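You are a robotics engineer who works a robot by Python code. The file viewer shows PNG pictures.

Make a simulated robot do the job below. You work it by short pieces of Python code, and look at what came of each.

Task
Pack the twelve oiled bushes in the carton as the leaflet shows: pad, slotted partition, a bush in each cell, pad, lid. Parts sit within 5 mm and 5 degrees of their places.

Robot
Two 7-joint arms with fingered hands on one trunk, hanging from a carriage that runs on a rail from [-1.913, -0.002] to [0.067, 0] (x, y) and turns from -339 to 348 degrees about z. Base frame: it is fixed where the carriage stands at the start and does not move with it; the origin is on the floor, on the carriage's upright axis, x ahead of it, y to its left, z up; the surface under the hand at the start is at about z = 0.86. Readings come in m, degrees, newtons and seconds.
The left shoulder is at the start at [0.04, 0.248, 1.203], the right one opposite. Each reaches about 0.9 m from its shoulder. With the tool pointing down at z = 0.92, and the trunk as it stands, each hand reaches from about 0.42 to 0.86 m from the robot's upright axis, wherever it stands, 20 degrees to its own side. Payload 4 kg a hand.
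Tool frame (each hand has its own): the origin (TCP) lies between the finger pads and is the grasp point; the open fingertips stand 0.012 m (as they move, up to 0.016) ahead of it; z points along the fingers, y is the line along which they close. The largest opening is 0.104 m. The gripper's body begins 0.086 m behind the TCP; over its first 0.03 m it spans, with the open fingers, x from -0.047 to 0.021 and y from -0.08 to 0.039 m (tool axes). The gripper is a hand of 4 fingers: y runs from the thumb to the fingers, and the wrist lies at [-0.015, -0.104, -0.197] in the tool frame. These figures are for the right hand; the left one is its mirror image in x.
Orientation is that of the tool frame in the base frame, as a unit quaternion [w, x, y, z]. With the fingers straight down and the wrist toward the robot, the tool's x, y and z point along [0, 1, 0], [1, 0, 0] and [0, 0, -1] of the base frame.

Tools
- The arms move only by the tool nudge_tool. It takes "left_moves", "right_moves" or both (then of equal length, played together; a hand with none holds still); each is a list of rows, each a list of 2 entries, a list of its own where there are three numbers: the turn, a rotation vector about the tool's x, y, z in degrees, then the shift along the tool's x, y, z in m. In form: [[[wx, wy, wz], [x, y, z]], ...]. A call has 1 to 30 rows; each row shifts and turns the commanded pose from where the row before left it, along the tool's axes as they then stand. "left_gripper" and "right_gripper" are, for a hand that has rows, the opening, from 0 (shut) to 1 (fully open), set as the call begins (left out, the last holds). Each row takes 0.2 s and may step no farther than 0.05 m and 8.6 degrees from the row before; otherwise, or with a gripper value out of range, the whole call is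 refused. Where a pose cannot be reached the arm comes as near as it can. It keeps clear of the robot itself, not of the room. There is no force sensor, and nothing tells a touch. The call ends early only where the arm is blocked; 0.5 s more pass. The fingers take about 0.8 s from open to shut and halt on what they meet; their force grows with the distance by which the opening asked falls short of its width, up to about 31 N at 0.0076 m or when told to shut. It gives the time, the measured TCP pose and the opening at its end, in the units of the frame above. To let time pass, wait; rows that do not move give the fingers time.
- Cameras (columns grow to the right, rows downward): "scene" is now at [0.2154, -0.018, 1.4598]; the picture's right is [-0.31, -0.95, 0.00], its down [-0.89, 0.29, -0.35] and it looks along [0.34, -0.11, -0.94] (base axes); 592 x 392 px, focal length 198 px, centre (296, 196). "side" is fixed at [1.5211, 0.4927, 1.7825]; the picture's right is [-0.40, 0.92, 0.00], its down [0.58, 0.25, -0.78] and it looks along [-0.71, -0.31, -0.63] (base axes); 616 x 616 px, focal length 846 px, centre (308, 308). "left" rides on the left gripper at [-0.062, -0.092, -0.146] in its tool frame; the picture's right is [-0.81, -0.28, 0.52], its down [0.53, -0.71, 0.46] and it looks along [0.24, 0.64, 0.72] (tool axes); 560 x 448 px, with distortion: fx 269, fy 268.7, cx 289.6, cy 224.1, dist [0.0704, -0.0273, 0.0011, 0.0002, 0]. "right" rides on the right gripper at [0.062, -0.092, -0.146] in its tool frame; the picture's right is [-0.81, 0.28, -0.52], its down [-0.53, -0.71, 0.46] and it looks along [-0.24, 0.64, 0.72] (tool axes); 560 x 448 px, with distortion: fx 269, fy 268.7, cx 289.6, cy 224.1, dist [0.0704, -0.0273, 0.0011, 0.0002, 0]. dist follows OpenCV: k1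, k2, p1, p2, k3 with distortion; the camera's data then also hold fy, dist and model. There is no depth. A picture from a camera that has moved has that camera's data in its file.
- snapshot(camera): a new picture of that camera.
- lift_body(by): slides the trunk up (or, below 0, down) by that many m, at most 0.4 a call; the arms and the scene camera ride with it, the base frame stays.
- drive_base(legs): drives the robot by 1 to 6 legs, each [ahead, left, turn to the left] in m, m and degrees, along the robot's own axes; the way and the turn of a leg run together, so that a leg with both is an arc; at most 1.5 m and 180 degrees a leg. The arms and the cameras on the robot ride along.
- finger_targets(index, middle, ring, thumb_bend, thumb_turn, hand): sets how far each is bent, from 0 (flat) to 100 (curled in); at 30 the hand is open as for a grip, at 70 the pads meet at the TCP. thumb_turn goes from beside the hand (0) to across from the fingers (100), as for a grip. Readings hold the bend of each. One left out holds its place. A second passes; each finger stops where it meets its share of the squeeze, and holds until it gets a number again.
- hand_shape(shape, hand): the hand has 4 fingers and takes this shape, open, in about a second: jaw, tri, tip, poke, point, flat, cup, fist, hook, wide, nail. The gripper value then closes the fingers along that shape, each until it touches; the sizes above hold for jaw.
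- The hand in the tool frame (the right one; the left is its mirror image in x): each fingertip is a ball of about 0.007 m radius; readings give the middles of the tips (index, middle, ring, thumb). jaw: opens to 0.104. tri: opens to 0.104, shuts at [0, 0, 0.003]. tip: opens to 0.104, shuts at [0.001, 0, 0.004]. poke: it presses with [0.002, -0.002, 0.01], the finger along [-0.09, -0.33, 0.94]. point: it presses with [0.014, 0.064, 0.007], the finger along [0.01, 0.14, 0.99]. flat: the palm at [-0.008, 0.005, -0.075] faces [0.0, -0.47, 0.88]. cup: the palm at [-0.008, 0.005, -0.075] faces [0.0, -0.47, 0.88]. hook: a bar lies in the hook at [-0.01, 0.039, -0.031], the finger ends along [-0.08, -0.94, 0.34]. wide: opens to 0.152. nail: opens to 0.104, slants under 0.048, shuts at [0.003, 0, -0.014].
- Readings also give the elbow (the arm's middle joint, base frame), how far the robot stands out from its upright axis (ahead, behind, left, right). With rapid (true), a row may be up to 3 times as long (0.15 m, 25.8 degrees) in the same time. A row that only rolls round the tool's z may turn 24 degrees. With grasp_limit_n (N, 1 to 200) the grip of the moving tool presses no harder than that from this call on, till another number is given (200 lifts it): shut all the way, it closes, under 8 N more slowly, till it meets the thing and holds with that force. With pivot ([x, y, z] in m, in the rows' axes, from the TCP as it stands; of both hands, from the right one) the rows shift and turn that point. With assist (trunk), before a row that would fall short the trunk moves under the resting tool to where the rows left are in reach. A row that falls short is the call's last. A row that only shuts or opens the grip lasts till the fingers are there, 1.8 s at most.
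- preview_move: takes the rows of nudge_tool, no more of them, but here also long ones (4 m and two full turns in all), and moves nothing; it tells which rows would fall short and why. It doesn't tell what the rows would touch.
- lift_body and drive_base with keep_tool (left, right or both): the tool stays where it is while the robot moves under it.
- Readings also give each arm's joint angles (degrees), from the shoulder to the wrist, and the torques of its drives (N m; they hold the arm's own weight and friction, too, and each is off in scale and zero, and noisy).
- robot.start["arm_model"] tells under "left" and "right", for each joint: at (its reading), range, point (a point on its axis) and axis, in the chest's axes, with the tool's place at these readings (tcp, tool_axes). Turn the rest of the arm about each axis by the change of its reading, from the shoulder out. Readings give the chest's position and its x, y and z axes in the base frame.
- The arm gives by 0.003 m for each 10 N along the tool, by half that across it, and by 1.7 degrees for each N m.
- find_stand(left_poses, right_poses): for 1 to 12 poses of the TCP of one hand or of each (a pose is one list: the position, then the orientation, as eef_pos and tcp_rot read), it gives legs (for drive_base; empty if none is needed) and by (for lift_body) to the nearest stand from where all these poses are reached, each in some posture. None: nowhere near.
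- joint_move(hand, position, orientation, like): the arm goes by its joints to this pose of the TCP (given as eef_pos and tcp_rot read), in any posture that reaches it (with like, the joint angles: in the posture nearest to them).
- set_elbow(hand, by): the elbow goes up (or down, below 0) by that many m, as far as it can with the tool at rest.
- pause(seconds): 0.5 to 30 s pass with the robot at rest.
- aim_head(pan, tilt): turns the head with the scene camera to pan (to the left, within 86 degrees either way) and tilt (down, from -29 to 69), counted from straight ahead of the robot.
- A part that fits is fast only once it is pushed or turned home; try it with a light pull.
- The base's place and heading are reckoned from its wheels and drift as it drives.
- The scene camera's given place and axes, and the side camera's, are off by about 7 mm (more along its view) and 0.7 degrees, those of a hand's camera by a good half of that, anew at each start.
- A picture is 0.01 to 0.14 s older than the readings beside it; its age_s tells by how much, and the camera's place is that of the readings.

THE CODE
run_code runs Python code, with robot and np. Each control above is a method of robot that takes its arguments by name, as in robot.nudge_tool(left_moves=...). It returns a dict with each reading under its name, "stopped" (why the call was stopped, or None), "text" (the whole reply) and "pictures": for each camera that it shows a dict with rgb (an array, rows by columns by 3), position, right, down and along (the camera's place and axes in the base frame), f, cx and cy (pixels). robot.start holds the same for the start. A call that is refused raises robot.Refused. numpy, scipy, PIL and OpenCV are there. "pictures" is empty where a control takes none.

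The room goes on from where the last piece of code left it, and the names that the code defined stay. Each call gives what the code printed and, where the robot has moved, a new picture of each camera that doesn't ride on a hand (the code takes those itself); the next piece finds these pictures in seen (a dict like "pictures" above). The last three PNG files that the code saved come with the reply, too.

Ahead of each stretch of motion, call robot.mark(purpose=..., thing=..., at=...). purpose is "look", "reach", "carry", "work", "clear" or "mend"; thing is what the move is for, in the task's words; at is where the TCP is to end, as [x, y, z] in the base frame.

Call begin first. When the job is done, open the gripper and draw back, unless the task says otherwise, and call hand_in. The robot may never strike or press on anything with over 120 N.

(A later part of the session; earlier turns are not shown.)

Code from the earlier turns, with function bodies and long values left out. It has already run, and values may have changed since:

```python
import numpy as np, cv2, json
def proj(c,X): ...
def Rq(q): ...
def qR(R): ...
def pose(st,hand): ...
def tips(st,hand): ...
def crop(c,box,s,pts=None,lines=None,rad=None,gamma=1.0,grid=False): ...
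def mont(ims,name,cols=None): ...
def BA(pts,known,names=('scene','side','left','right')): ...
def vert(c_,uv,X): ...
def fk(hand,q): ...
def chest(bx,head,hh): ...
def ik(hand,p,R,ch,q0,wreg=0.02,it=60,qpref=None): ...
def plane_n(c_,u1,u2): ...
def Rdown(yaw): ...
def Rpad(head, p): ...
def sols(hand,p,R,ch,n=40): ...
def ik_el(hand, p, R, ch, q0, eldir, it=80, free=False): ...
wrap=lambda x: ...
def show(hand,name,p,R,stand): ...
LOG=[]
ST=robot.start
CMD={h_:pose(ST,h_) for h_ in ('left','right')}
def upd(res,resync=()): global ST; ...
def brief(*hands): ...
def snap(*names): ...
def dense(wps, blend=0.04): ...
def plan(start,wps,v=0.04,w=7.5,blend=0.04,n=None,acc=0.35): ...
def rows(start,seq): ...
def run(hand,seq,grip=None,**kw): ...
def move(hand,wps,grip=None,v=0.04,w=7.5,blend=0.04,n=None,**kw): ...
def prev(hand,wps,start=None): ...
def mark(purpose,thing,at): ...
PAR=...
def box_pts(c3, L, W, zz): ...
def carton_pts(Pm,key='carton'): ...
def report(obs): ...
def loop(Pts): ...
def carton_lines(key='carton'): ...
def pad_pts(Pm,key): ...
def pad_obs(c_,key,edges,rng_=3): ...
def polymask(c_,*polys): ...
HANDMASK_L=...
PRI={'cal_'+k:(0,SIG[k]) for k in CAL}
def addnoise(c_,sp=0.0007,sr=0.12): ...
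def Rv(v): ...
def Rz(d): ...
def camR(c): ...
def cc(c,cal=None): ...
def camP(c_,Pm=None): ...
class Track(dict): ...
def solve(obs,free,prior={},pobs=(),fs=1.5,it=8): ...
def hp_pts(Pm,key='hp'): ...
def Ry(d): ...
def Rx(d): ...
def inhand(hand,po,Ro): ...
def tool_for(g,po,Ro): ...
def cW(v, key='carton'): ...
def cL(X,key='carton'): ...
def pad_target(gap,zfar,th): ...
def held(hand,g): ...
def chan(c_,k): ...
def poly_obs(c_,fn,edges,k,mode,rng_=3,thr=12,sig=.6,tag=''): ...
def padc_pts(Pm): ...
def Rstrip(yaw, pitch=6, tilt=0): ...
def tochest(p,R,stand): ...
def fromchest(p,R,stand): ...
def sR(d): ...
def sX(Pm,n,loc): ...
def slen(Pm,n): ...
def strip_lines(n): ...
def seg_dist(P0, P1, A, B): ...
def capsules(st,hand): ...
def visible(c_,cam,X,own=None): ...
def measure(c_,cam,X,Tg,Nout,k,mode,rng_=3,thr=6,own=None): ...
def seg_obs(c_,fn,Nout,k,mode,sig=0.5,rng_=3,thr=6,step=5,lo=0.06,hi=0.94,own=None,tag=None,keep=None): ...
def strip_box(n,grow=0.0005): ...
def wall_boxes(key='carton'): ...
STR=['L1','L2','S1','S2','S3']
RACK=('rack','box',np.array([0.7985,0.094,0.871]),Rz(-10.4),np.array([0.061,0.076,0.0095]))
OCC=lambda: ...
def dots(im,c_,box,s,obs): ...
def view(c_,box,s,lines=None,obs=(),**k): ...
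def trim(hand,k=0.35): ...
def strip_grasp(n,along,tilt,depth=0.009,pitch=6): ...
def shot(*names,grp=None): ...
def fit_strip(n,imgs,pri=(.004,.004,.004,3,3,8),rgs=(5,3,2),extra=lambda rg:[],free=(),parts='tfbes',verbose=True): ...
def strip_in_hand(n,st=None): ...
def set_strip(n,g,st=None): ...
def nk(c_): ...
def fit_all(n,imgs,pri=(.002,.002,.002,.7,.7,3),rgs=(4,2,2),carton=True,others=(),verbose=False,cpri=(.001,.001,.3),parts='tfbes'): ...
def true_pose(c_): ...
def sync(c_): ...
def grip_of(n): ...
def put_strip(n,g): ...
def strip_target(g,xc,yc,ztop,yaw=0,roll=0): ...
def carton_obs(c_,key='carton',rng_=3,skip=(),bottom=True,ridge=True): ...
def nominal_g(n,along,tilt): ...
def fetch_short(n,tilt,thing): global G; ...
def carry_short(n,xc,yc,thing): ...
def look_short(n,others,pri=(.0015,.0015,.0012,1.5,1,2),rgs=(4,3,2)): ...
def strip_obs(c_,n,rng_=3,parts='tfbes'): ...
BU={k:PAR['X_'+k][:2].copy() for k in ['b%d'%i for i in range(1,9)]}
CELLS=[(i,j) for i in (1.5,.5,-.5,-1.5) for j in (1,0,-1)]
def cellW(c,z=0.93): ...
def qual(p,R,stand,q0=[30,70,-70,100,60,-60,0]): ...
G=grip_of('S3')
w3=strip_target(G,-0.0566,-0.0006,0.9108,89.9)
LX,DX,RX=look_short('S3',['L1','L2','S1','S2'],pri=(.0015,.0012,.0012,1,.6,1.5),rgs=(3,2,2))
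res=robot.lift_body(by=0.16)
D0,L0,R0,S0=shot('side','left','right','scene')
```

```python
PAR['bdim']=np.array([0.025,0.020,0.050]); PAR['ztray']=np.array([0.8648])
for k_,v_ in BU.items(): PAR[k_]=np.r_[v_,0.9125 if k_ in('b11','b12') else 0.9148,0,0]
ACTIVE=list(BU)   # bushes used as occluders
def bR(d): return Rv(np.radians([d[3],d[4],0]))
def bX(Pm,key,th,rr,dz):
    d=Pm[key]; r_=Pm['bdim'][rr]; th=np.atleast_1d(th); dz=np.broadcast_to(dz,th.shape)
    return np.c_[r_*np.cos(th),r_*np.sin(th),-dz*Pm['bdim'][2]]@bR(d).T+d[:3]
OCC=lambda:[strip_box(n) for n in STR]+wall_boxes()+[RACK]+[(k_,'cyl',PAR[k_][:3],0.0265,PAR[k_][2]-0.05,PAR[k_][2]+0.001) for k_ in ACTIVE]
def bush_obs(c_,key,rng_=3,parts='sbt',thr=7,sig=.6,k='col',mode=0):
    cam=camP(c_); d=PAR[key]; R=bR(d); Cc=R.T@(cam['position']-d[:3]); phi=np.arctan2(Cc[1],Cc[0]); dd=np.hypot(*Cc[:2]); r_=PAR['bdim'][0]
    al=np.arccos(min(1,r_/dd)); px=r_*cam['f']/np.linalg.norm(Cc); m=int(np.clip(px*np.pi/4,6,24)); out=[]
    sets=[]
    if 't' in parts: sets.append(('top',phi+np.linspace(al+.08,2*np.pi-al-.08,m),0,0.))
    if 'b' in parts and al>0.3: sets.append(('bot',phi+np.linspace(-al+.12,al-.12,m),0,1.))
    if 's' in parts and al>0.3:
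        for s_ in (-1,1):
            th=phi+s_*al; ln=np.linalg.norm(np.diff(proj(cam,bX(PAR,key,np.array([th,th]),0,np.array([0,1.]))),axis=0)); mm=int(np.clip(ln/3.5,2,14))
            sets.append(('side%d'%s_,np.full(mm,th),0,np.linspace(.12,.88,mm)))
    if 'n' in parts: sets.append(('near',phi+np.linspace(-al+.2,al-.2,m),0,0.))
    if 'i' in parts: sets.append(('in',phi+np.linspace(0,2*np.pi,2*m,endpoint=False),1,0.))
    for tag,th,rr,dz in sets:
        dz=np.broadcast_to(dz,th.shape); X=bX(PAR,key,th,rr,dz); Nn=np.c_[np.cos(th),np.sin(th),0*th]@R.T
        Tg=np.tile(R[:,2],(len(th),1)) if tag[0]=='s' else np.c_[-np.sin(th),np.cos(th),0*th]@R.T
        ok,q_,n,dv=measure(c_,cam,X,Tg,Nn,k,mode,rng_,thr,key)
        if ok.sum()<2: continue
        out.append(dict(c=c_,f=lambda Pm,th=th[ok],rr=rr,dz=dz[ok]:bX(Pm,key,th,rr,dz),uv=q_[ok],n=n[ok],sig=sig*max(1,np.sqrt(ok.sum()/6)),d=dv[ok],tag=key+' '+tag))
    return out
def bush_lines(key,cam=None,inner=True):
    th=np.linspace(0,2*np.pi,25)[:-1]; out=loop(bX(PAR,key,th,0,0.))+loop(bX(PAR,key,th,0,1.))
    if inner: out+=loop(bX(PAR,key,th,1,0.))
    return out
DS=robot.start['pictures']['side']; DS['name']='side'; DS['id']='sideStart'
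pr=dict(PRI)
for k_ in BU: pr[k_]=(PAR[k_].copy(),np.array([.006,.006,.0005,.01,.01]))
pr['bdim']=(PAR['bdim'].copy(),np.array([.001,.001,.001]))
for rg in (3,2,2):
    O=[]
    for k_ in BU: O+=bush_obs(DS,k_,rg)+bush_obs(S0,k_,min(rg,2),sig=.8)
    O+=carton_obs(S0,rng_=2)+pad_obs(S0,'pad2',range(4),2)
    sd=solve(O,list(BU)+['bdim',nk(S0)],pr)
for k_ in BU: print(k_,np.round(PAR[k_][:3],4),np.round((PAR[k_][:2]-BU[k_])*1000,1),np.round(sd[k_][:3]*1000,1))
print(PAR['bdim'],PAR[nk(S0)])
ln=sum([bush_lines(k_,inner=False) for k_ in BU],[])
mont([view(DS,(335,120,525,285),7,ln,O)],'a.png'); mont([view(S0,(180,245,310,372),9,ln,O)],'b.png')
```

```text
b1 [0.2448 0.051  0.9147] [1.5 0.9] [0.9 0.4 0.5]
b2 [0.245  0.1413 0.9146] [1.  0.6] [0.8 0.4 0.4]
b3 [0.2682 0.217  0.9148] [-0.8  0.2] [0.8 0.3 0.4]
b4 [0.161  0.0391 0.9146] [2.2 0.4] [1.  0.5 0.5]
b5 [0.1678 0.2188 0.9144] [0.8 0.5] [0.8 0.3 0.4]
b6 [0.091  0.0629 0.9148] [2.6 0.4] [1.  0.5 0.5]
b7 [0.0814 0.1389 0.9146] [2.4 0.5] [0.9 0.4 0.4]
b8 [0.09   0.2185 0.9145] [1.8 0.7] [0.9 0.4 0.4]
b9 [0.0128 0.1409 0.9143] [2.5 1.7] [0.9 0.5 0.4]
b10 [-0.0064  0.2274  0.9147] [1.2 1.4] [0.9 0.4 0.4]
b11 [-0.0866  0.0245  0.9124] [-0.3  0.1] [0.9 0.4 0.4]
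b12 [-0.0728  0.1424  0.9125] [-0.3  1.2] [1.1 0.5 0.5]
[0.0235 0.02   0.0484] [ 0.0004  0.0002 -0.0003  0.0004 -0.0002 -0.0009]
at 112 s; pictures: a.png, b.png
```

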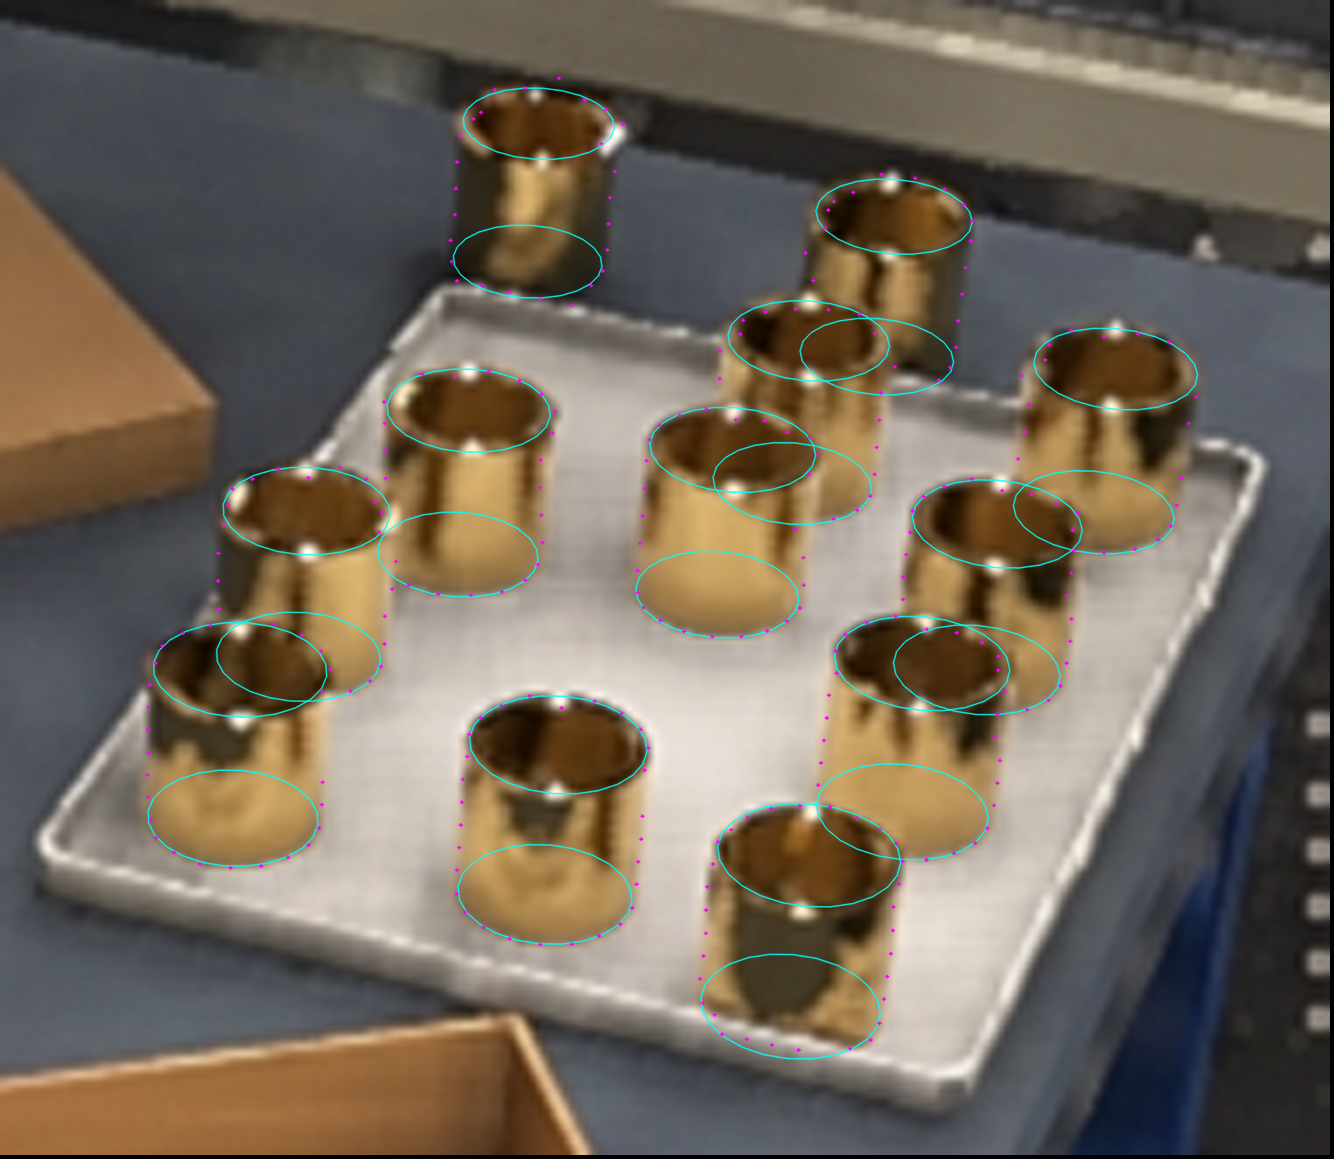

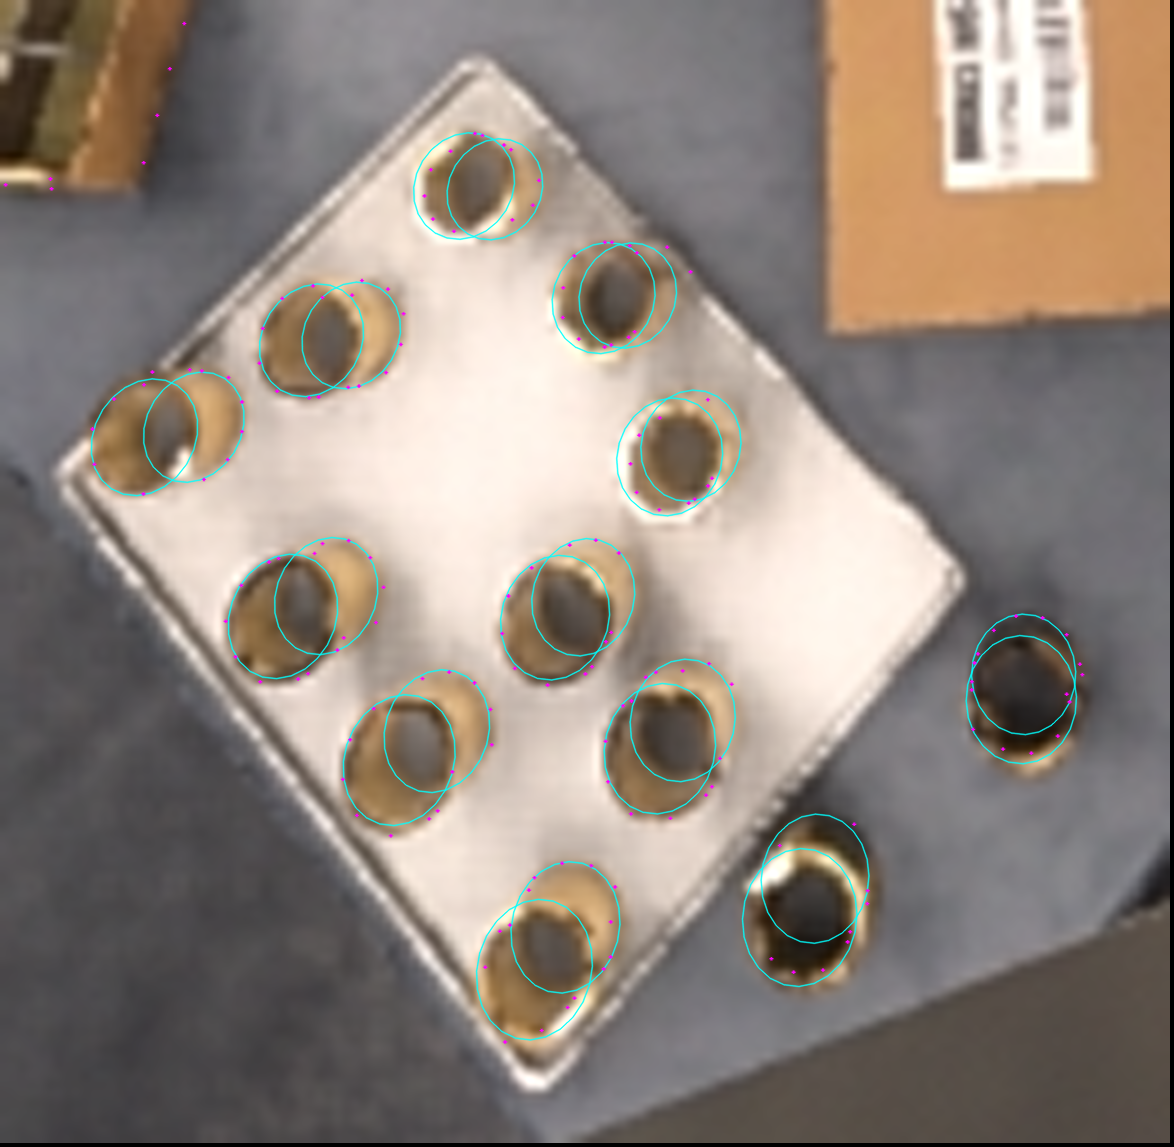

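```python
seenw=set()
for l in LOG:
    k_=(round(l['left_gripper_width'],3),tuple(l['left_bend']))
    if k_ in seenw: continue
    seenw.add(k_); print(l['time'],l['left_gripper_width'],l['left_bend'],l['left_fingertips'])
print(ST['text'])
```

```text
3.3 0.1036 [30.0, 30.0, 30.0, 30.0, 97.0] [[-0.0059, 0.0579, 0.0028], [0.0114, 0.0594, 0.0042], [0.0275, 0.0598, -0.0007], [0.0, -0.0592, 0.0017]]
4.2 0.1021 [31.0, 30.0, 93.0, 30.0, 97.0] [[-0.0085, 0.0582, 0.0027], [0.0086, 0.059, 0.004], [0.0254, -0.0066, -0.0512], [0.0, -0.0604, 0.0016]]
7.6 0.0166 [64.0, 63.0, 95.0, 64.0, 100.0] [[-0.0072, 0.0152, 0.0041], [0.0082, 0.0161, 0.004], [0.0255, -0.0074, -0.0548], [-0.0005, -0.0159, 0.0037]]
14.3 0.0 [70.0, 70.0, 98.0, 70.0, 100.0] [[-0.009, 0.0062, 0.0037], [0.0091, 0.0064, 0.0047], [0.0252, -0.0067, -0.0604], [0.0013, -0.0052, 0.0017]]
16.7 0.0 [70.0, 70.0, 100.0, 70.0, 100.0] [[-0.0075, 0.0064, 0.0026], [0.0091, 0.0064, 0.0047], [0.0258, -0.0048, -0.0656], [0.0003, -0.0057, 0.0018]]
20.1 0.0 [71.0, 70.0, 100.0, 71.0, 100.0] [[-0.0085, 0.0052, 0.0032], [0.0087, 0.005, 0.0046], [0.0247, -0.0039, -0.0657], [0.0003, -0.0057, 0.0018]]
25.2 0.0057 [67.0, 67.0, 95.0, 68.0, 100.0] [[-0.0092, 0.0105, 0.0039], [0.0081, 0.0105, 0.0038], [0.0247, -0.0063, -0.0553], [0.0001, -0.0104, 0.0033]]
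30.3 0.0113 [65.0, 65.0, 95.0, 66.0, 100.0] [[-0.009, 0.0123, 0.0043], [0.0082, 0.013, 0.004], [0.0247, -0.0063, -0.0553], [-0.0003, -0.015, 0.0033]]
38.3 0.0073 [67.0, 66.0, 95.0, 67.0, 100.0] [[-0.0093, 0.011, 0.0039], [0.0079, 0.0116, 0.0045], [0.0247, -0.0063, -0.0553], [0.0004, -0.0117, 0.0026]]
48.2 0.0088 [67.0, 66.0, 96.0, 67.0, 100.0] [[-0.009, 0.0119, 0.0039], [0.0085, 0.0122, 0.004], [0.025, -0.0068, -0.0568], [0.0007, -0.0134, 0.0032]]
52.0 0.0093 [66.0, 66.0, 95.0, 67.0, 100.0] [[-0.0093, 0.0118, 0.0039], [0.0085, 0.0122, 0.004], [0.0254, -0.0076, -0.0556], [0.0007, -0.0134, 0.0032]]
53.1 0.0091 [67.0, 66.0, 95.0, 67.0, 100.0] [[-0.0091, 0.0113, 0.0037], [0.0085, 0.0122, 0.004], [0.0254, -0.0076, -0.0556], [0.0007, -0.0134, 0.0032]]
54.2 0.0009 [70.0, 70.0, 98.0, 70.0, 100.0] [[-0.0079, 0.0074, 0.0033], [0.009, 0.0065, 0.0035], [0.0251, -0.007, -0.0602], [-0.0001, -0.0055, 0.0028]]
62.3 0.0088 [66.0, 66.0, 96.0, 67.0, 100.0] [[-0.0078, 0.0118, 0.0038], [0.0087, 0.0118, 0.0046], [0.0255, -0.0057, -0.0571], [0.0, -0.0135, 0.0033]]
67.5 0.0083 [66.0, 67.0, 95.0, 67.0, 100.0] [[-0.0078, 0.0118, 0.0038], [0.0096, 0.0111, 0.0033], [0.0251, -0.0062, -0.0553], [0.0, -0.0135, 0.0033]]
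68.4 0.0 [70.0, 70.0, 96.0, 70.0, 100.0] [[-0.0089, 0.007, 0.0037], [0.0088, 0.0068, 0.0029], [0.0246, -0.0064, -0.0561], [0.0002, -0.0072, 0.003]]
77.3 0.0082 [66.0, 67.0, 96.0, 67.0, 100.0] [[-0.0085, 0.0111, 0.0042], [0.0094, 0.0111, 0.0045], [0.0249, -0.0061, -0.057], [0.001, -0.0127, 0.0033]]
81.5 0.0074 [66.0, 65.0, 95.0, 67.0, 100.0] [[-0.0085, 0.0111, 0.0042], [0.0085, 0.0119, 0.0041], [0.0243, -0.0068, -0.0561], [0.0004, -0.0134, 0.0033]]
82.5 0.0075 [66.0, 66.0, 95.0, 67.0, 100.0] [[-0.0085, 0.0111, 0.0042], [0.0085, 0.0119, 0.0041], [0.0243, -0.0068, -0.0561], [0.0004, -0.0134, 0.0033]]
83.8 0.0 [70.0, 70.0, 99.0, 70.0, 100.0] [[-0.0091, 0.0054, 0.0039], [0.0083, 0.0058, 0.0042], [0.0248, -0.0058, -0.0613], [0.0, -0.0071, 0.0034]]
92.6 0.0091 [66.0, 66.0, 96.0, 66.0, 100.0] [[-0.0089, 0.0129, 0.0038], [0.0087, 0.0123, 0.005], [0.0254, -0.0073, -0.0567], [-0.0002, -0.0119, 0.0034]]
96.7 0.0093 [66.0, 66.0, 95.0, 66.0, 100.0] [[-0.0089, 0.0129, 0.0038], [0.0087, 0.0123, 0.005], [0.0255, -0.007, -0.055], [-0.0002, -0.0119, 0.0034]]
98.8 0.0001 [70.0, 70.0, 98.0, 69.0, 100.0] [[-0.0081, 0.0064, 0.0039], [0.0085, 0.0062, 0.0038], [0.0247, -0.0064, -0.0599], [-0.0001, -0.0075, 0.0024]]
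time: 111.6
left_eef_pos: [0.477, 0.1755, 1.0646]
left_tcp_rot: [-0.003, 0.946, 0.295, 0.135]
left_gripper_width: 0.0092
left_shape: tri
left_bend: [66.0, 66.0, 95.0, 66.0, 100.0]
left_fingertips: [[-0.008, 0.0118, 0.0036], [0.0091, 0.0119, 0.0041], [0.0246, -0.0068, -0.0549], [0.0006, -0.0137, 0.0033]]
left_joint angles: [44.9, 84.4, -87.0, 103.9, 19.7, -13.8, 42.4]
left_joint torques: [7.35, 9.75, 7.43, 0.59, -0.06, 0.15, 0.08]
left_elbow: [0.2021, 0.4559, 1.4799]
right_eef_pos: [0.4245, -0.0285, 1.5171]
right_tcp_rot: [0.0, 0.71, 0.704, -0.001]
right_gripper_width: 0.1036
right_shape: jaw
right_bend: [30.0, 30.0, 30.0, 30.0, 97.0]
right_fingertips: [[0.0057, 0.0581, 0.003], [-0.0104, 0.0595, 0.0032], [-0.0281, 0.0599, 0.0001], [0.0003, -0.0593, 0.0011]]
right_joint angles: [105.3, -15.8, -75.1, 59.5, -109.9, 81.6, -132.4]
right_joint torques: [18.65, 3.58, 7.27, -1.05, -0.29, -0.18, 0.13]
right_elbow: [0.0753, -0.2768, 1.6114]
trunk travel left (down, up): [-0.646, 0.117]
robot x, y, heading: [-0.1505, -0.0022, -29.0]
stands out: [0.592, 0.094, 0.631, 0.318]
chest position: [-0.1481, -0.0015, 1.5243]
chest axes: [[0.8733, -0.4871, 0.0], [0.4871, 0.8733, 0.0], [0.0, 0.0, 1.0]]
head pan, tilt: [-18.0, 69.2]
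at 112 s; pictures: none, as the robot has not moved
```

```python
PAR['bdim']=np.array([0.025,0.020,0.050])
ORDER=['b3','b2','b1','b5','b4','b8','b6','b7','b10','b9','b12','b11']
CORD=[(-.5,0),(.5,0),(1.5,1),(1.5,0),(1.5,-1),(.5,1),(.5,-1),(-.5,1),(-.5,-1),(-1.5,1),(-1.5,0),(-1.5,-1)]
def tipxy(w,yaw):
    return (np.array([[-.0085,w/2+.0067,0],[.0085,w/2+.0067,0],[0,-w/2-.0075,0]])@Rdown(yaw).T)[:,:2]
for i,k_ in enumerate(ORDER):
    out=[]
    for yaw in (-30,-9,10,25,36):
        T_=PAR[k_][:2]+tipxy(0.062,yaw); rest=ORDER[i+1:]
        out.append(min([np.linalg.norm(T_-PAR[m][:2],axis=1).min()-.032 for m in rest]+[.1])*1000)
    print(k_,np.round(out,0))
ch=(np.array(ST['chest position']),np.array(ST['chest axes']).T); q=ST['left_joint angles']
for k_,c_ in zip(ORDER,CORD):
    for p_ in (np.r_[PAR[k_][:2],0.913],cellW(c_,0.94)):
        q,e,J=ik('left',p_,Rdown(-9),ch,q,qpref=q); print(k_,np.round(p_,3),np.round(q),round(e,4),np.round(J[3],2))
b_=PAR['b3']
print(prev('left',[(np.r_[b_[:2],1.0],Rdown(-9)),(np.r_[b_[:2],0.913],Rdown(-9))]))
```

```text
b3 [37. 31. 31. 29. 22.]
b2 [38. 49. 60. 50. 42.]
b1 [27. 17. 14. 17. 22.]
b5 [17.  8.  8. 14. 20.]
b4 [ 5.  5. 12. 21. 29.]
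b8 [32. 26. 29. 35. 29.]
b6 [30. 44. 44. 34. 27.]
b7 [ 7. -1. -0.  6. 13.]
b10 [29. 42. 51. 44. 40.]
b9 [23. 16. 16. 22. 28.]
b12 [69. 83. 82. 72. 65.]
b11 [100. 100. 100. 100. 100.]
b3 [0.268 0.217 0.913] [ -6.  71. -65. 108. -26. -48. 120.] 0.0 [0.15 0.46 1.39]
b3 [0.496 0.153 0.94 ] [ 23.  60. -64.  83.  13. -35.  81.] 0.0001 [0.21 0.39 1.36]
b2 [0.245 0.141 0.913] [ -7.  61. -61. 110. -22. -57. 109.] 0.0001 [0.13 0.44 1.34]
b2 [0.529 0.107 0.94 ] [ 26.  51. -59.  75.  18. -37.  70.] 0.0001 [0.22 0.35 1.33]
b1 [0.245 0.051 0.913] [ -3.  48. -59. 107. -19. -63.  97.] 0.0 [0.12 0.39 1.29]
b1 [0.609 0.094 0.94 ] [ 35.  39. -54.  51.  30. -32.  48.] 0.0 [0.24 0.28 1.32]
b5 [0.168 0.219 0.913] [-23.  68. -59. 114. -38. -57. 123.] 0.0 [0.11 0.47 1.38]
b5 [0.562 0.061 0.94 ] [ 31.  42. -58.  64.  20. -38.  62.] 0.0 [0.23 0.3  1.31]
b4 [0.161 0.039 0.913] [-10.  43. -61. 111. -29. -70. 100.] 0.0001 [0.08 0.39 1.27]
b4 [0.516 0.028 0.94 ] [ 25.  40. -52.  74.  12. -45.  67.] 0.0001 [0.21 0.3  1.29]
b8 [0.09  0.218 0.913] [-26.  64. -66. 115. -47. -65. 127.] 0.0 [0.09 0.47 1.37]
b8 [0.575 0.14  0.94 ] [ 32.  51. -63.  64.  28. -30.  61.] 0.0 [0.24 0.34 1.34]
b6 [0.091 0.063 0.913] [-16.  43. -66. 113. -38. -74. 106.] 0.0001 [0.05 0.4  1.27]
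b6 [0.483 0.074 0.94 ] [ 19.  49. -53.  83.  10. -45.  74.] 0.0001 [0.2  0.35 1.31]
b7 [0.081 0.139 0.913] [-23.  53. -65. 115. -43. -69. 115.] 0.0001 [0.06 0.44 1.32]
b7 [0.542 0.187 0.94 ] [ 24.  59. -61.  73.  24. -28.  67.] 0.0 [0.22 0.38 1.36]
b10 [-0.006  0.227  0.913] [-30.  57. -75. 111. -57. -74. 132.] 0.0 [0.05 0.47 1.35]
b10 [0.45 0.12 0.94] [ 16.  59. -59.  91.   7. -43.  84.] 0.0001 [0.2  0.39 1.35]
b9 [0.013 0.141 0.913] [-25.  49. -72. 113. -50. -75. 119.] 0.0001 [0.04 0.44 1.31]
b9 [0.509 0.233 0.94 ] [ 21.  67. -64.  79.  16. -25.  80.] 0.0 [0.21 0.41 1.38]
b12 [-0.073  0.142  0.913] [-30.  42. -78. 107. -59. -81. 123.] 0.0 [-0.01  0.43  1.29]
b12 [0.463 0.2   0.94 ] [ 12.  67. -58.  89.   8. -33.  87.] 0.0001 [0.19 0.42 1.38]
b11 [-0.087  0.025  0.913] [-29.  24. -73. 101. -59. -82. 110.] 0.0001 [-0.06  0.36  1.25]
b11 [0.416 0.167 0.94 ] [  2.  64. -49.  97.   2. -40.  87.] 0.0001 [0.17 0.43 1.36]
every row is in reach
left fingertips at the last pose, as now bent (base frame): [[0.28, 0.207, 0.91], [0.283, 0.224, 0.91], [0.266, 0.243, 0.969], [0.257, 0.219, 0.911]]
at 112 s; pictures: scene, side
```

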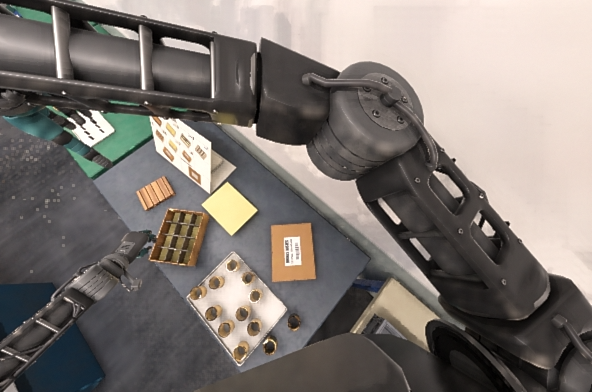

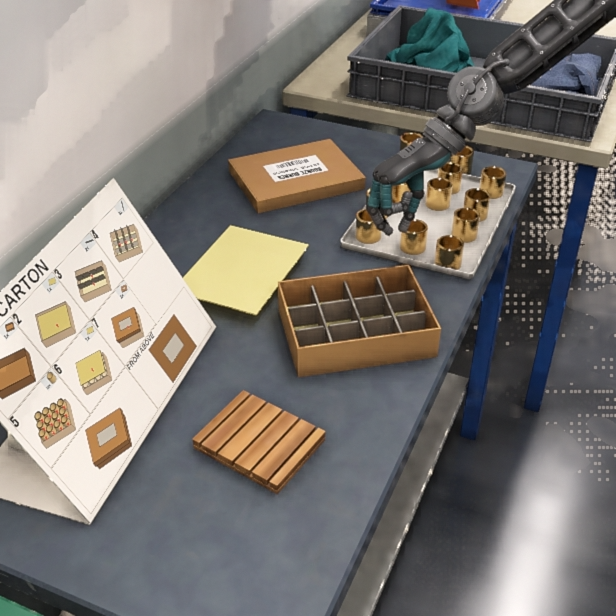

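```python
sync(L0)
b_=PAR['b3']; YB=-9.0
mark('reach','oiled bush',np.r_[b_[:2],0.914])
move('left',[(np.r_[b_[0]+0.01,b_[1],1.0],Rdown(YB)),(np.r_[b_[:2],0.94],Rdown(YB))],grip=0.6,v=[0.04,0.02],blend=0.04,grasp_limit_n=200)
brief('left')
D1,L1_,R1,S1_=shot('side','left','right','scene')
ln=sum([bush_lines(k_) for k_ in ('b1','b2','b3')],[])
mont([view(L1_,(200,60,560,448),3,ln)],'a.png'); mont([crop(L1_,(230,200,410,380),7)],'b.png'); mont([view(D1,(380,150,520,290),7,ln)],'c.png')
```

```text
t 115.2 base [-0.1505, -0.0022, -29.0] chest [-0.1481, -0.0015, 1.5243] out [0.592, 0.094, 0.626, 0.318]
left [0.2707 0.2166 0.9408] err mm [ 2.5 -0.4  0.8] deg [-0.19 -0.31  0.24] w 0.0634 q [17.2, 77.0, -90.4, 113.9, -23.6, -52.1, 125.6] el [0.1837, 0.4537, 1.4229]
   tips [[-0.0076, 0.0387, 0.0047], [0.0086, 0.0388, 0.004], [0.0246, -0.0068, -0.0549], [0.0, -0.0394, 0.0033]] [46.0, 46.0, 95.0, 46.0, 100.0]
at 115 s; pictures: scene, side, a.png, b.png, c.png
```

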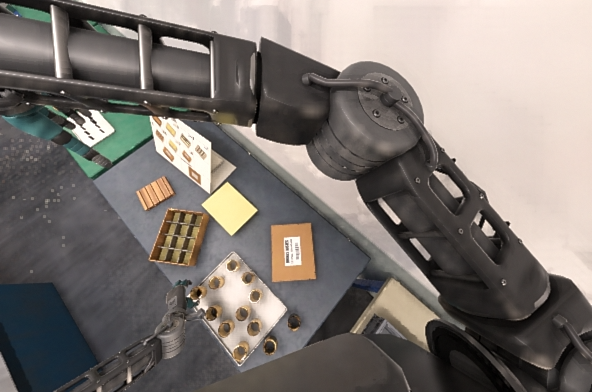

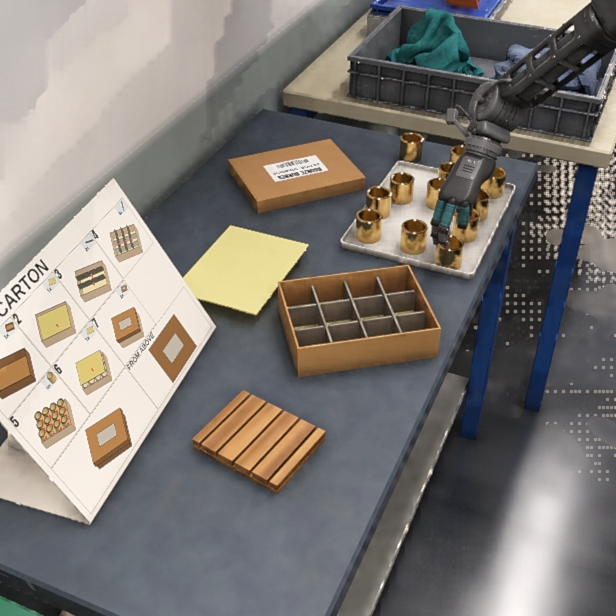

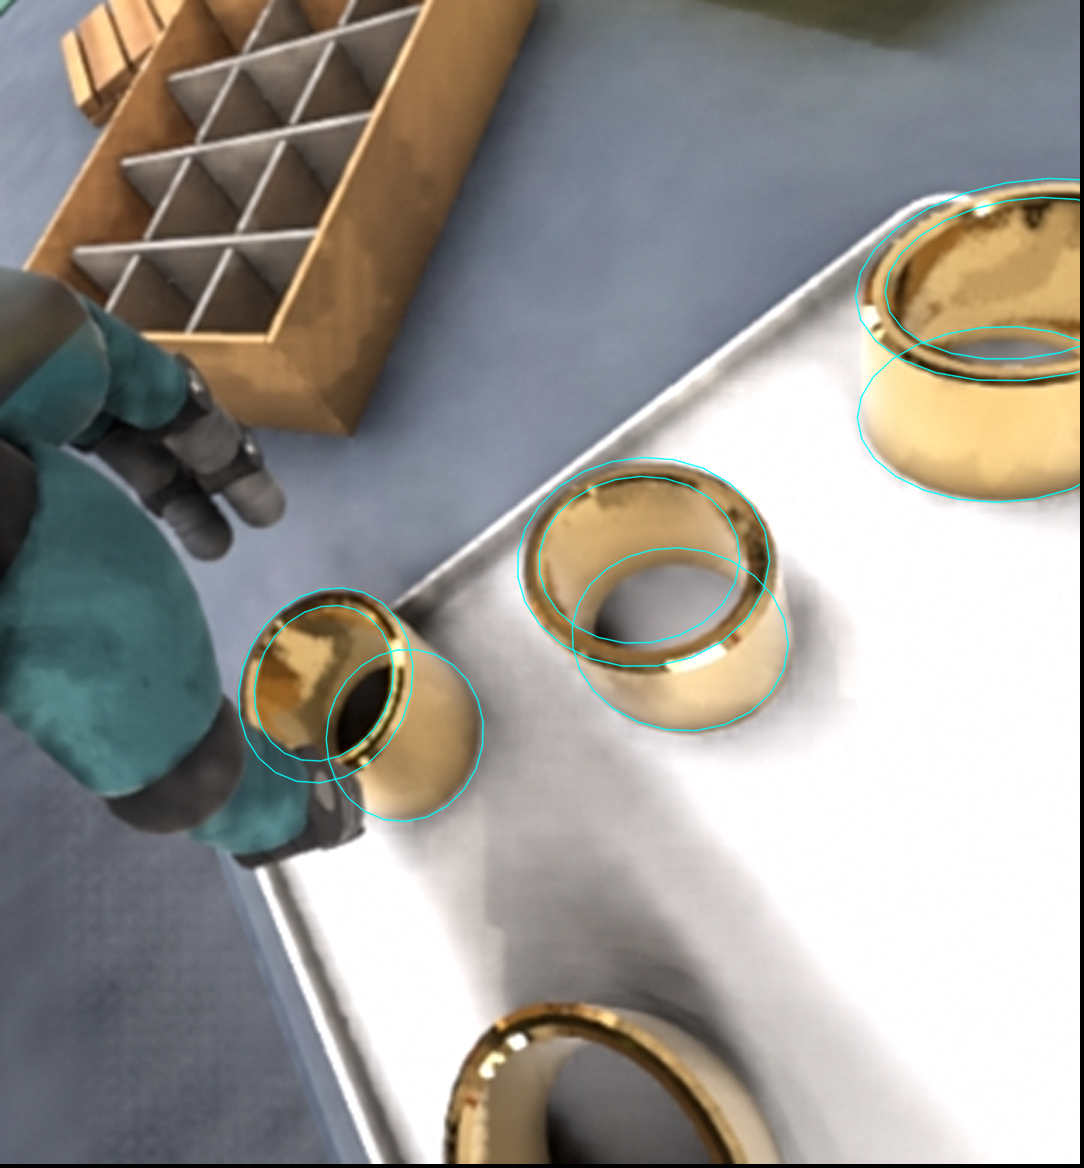

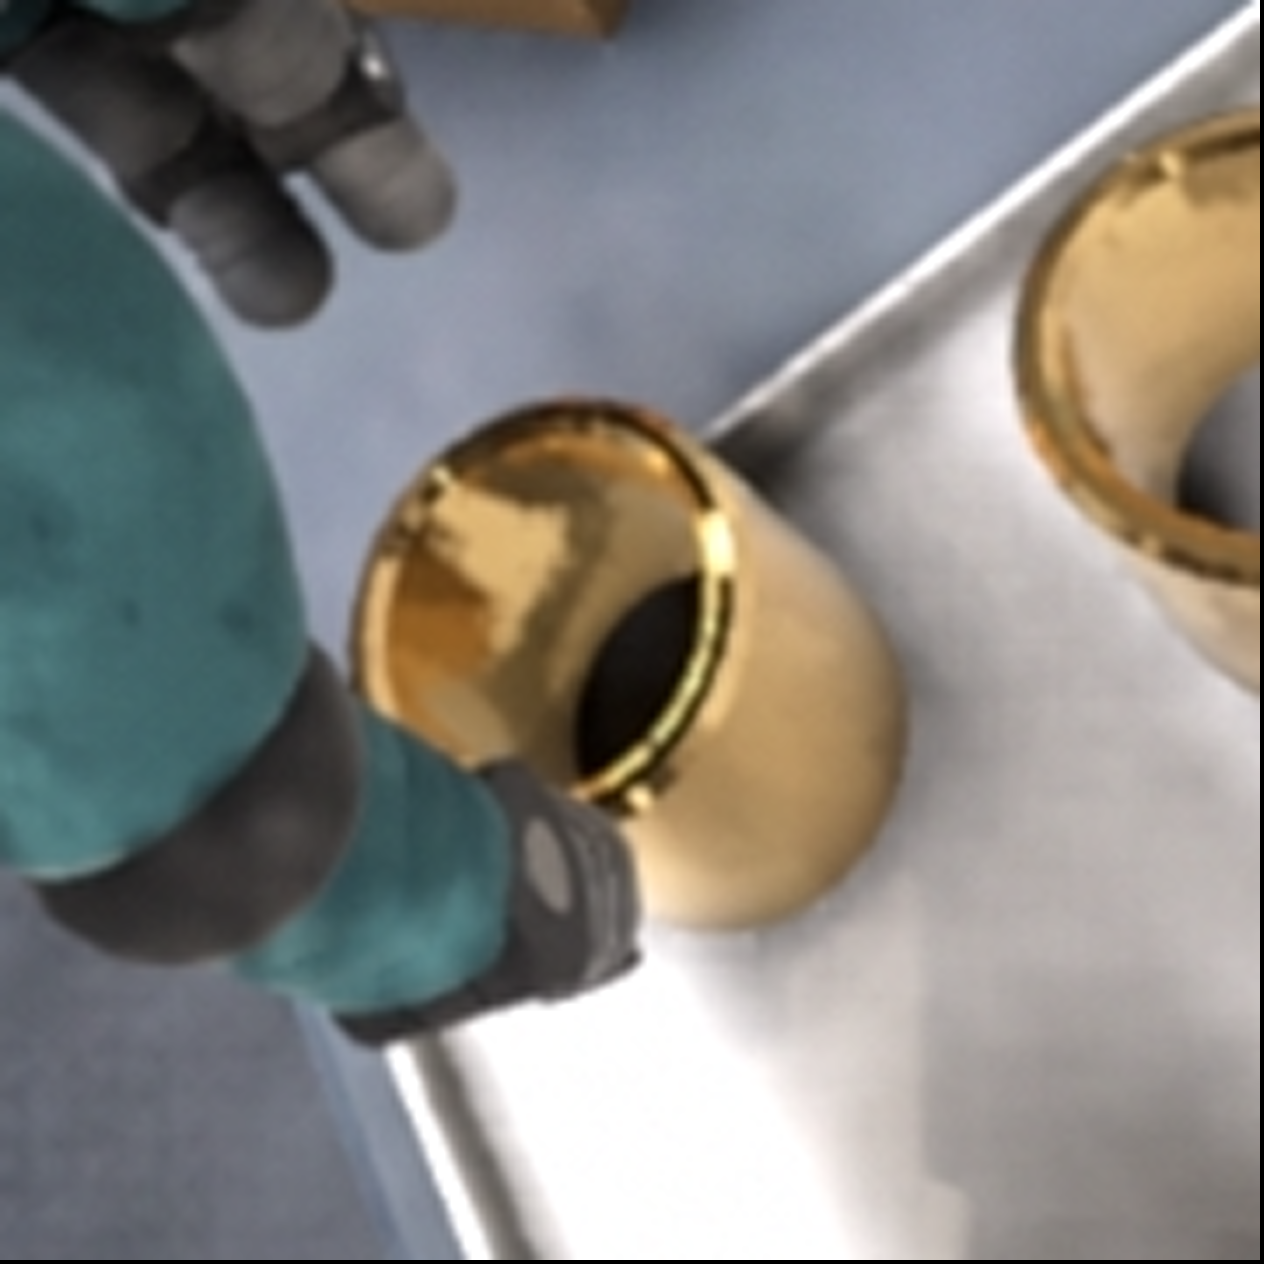

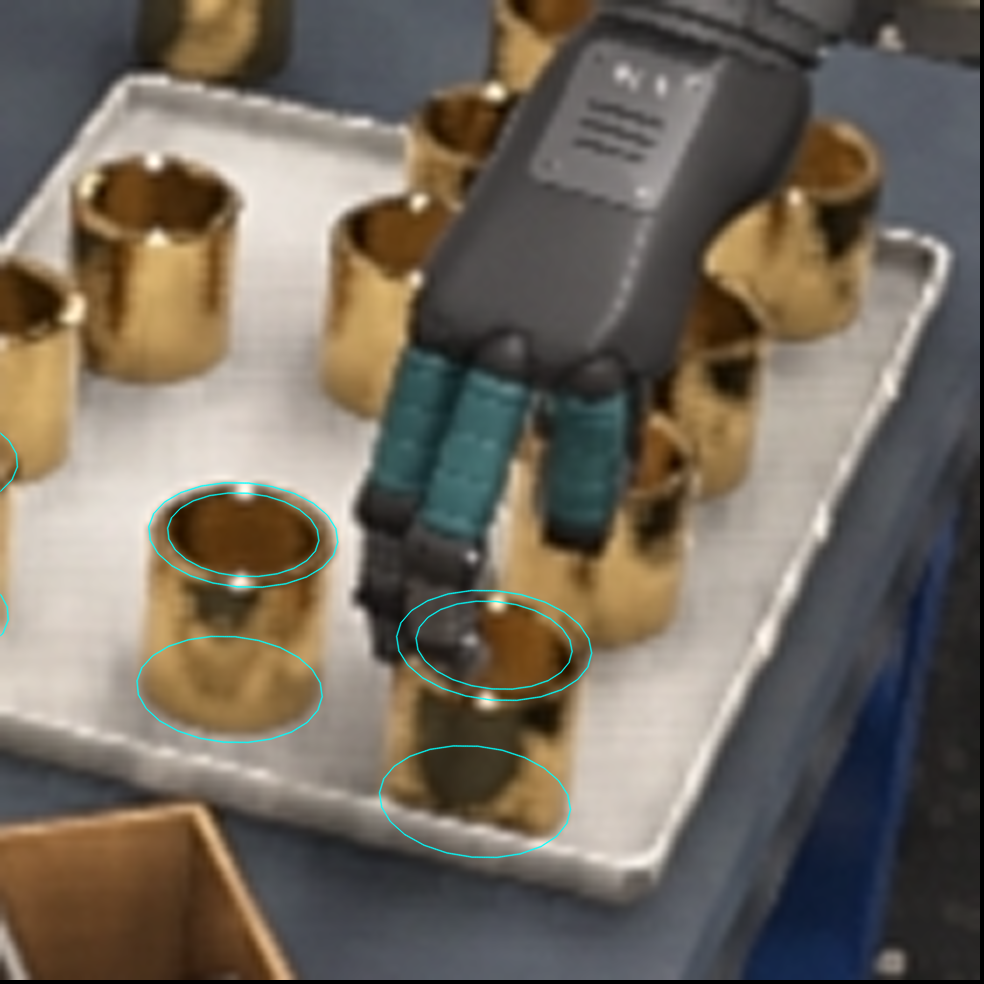

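```python
MASK_OPEN=[(0,170),(30,180),(150,150),(190,140),(240,152),(272,176),(301,224),(296,240),(280,251),(268,262),(279,290),(310,303),(327,320),(327,342),(282,354),(250,343),(170,300),(110,370),(70,430),(50,448),(0,448)]
polymask(L1_,MASK_OPEN)
pr=dict(PRI)
for k_ in BU: pr[k_]=(PAR[k_].copy(),np.array([.003,.003,.001,.01,.01]))
pr['bdim']=(np.array([.025,.02,.05]),np.array([.001,.001,.001]))
pr['sameZ']=lambda Pm:np.array([(Pm[k_][2]-Pm['bdim'][2]+(0.002 if k_ in('b11','b12') else 0)-Pm['ztray'][0])/0.0001 for k_ in BU])
pr['ztray']=(np.array([.8648]),np.array([.0007]))
for rg in (4,2,2):
    O=[]
    for k_ in BU: O+=bush_obs(DS,k_,2,parts='sb',k='rb',mode=1,thr=5,sig=.5) 
    for k_ in ('b1','b2','b3','b5'): O+=bush_obs(L1_,k_,rg,k='rb',mode=1,thr=6)
    O+=carton_obs(L1_,rng_=rg)
    sd=solve(O,list(BU)+['bdim','ztray',nk(L1_)],pr)
for k_ in BU: print(k_,np.round(PAR[k_][:3],4),np.round((PAR[k_][:2]-BU[k_])*1000,1),np.round(sd[k_][:3]*1000,1))
print(PAR['bdim'],sd['bdim'],PAR['ztray'],PAR[nk(L1_)]); report([o_ for o_ in O if o_['c'] is L1_])
ln=sum([bush_lines(k_) for k_ in ('b1','b2','b3','b5')],[])
mont([view(L1_,(250,100,560,448),4,ln,O)],'a.png');mont([view(DS,(335,120,525,285),6,sum([bush_lines(k_,inner=False) for k_ in BU],[]),O)],'b.png')
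```

```text
b1 [0.2432 0.0511 0.9148] [-0.1  0.9] [0.4 0.3 0.2]
b2 [0.2425 0.1409 0.9149] [-1.5  0.3] [0.4 0.2 0.2]
b3 [0.2676 0.2168 0.9149] [-1.4 -0.1] [0.4 0.2 0.2]
b4 [0.1588 0.0382 0.9148] [ 0.  -0.5] [1.5 0.5 0.2]
b5 [0.1653 0.2184 0.9148] [-1.7  0.1] [0.4 0.2 0.2]
b6 [0.0877 0.0625 0.9149] [-0.7  0.1] [0.9 0.4 0.2]
b7 [0.078  0.1386 0.9148] [-1.   0.2] [1.  0.4 0.2]
b8 [0.0873 0.2188 0.9148] [-1.  1.] [1.5 0.4 0.2]
b9 [0.0104 0.1402 0.9148] [0.2 1. ] [1.5 0.4 0.2]
b10 [-0.0094  0.2261  0.9149] [-1.8  0.1] [1.3 0.4 0.2]
b11 [-0.0894  0.0237  0.9128] [-3.  -0.7] [1.8 0.6 0.2]
b12 [-0.0728  0.1408  0.9128] [-0.3 -0.3] [2.9 0.8 0.2]
[0.024  0.02   0.0486] [0.0001 0.001  0.0003] [0.8663] [ 0.0002 -0.0003 -0.0006 -0.0006  0.001   0.0014]
le115 b1 top 12 med -0.12 mad 0.33
le115 b1 bot 16 med -0.22 mad 0.11
le115 b1 side-1 8 med 0.21 mad 0.18
le115 b2 top 24 med -0.35 mad 0.47
le115 b2 bot 24 med -0.02 mad 0.09
le115 b2 side-1 7 med -0.31 mad 0.22
le115 b2 side1 7 med -0.30 mad 0.31
le115 b3 top 16 med -0.10 mad 0.35
le115 b3 bot 23 med 0.07 mad 0.19
le115 b3 side1 8 med 0.22 mad 0.23
le115 b5 top 9 med -0.30 mad 0.27
le115 b5 bot 12 med -0.28 mad 0.15
le115 b5 side1 5 med 0.47 mad 0.62
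le115 carton top0 16 med -0.00 mad 0.04
le115 carton ridge0 22 med 0.07 mad 0.10
le115 carton bot1 4 med 0.15 mad 0.01
le115 carton bot2 31 med -0.37 mad 0.04
le115 carton top3 16 med -0.17 mad 0.05
le115 carton ridge3 21 med 0.01 mad 0.04
at 115 s; pictures: a.png, b.png
```

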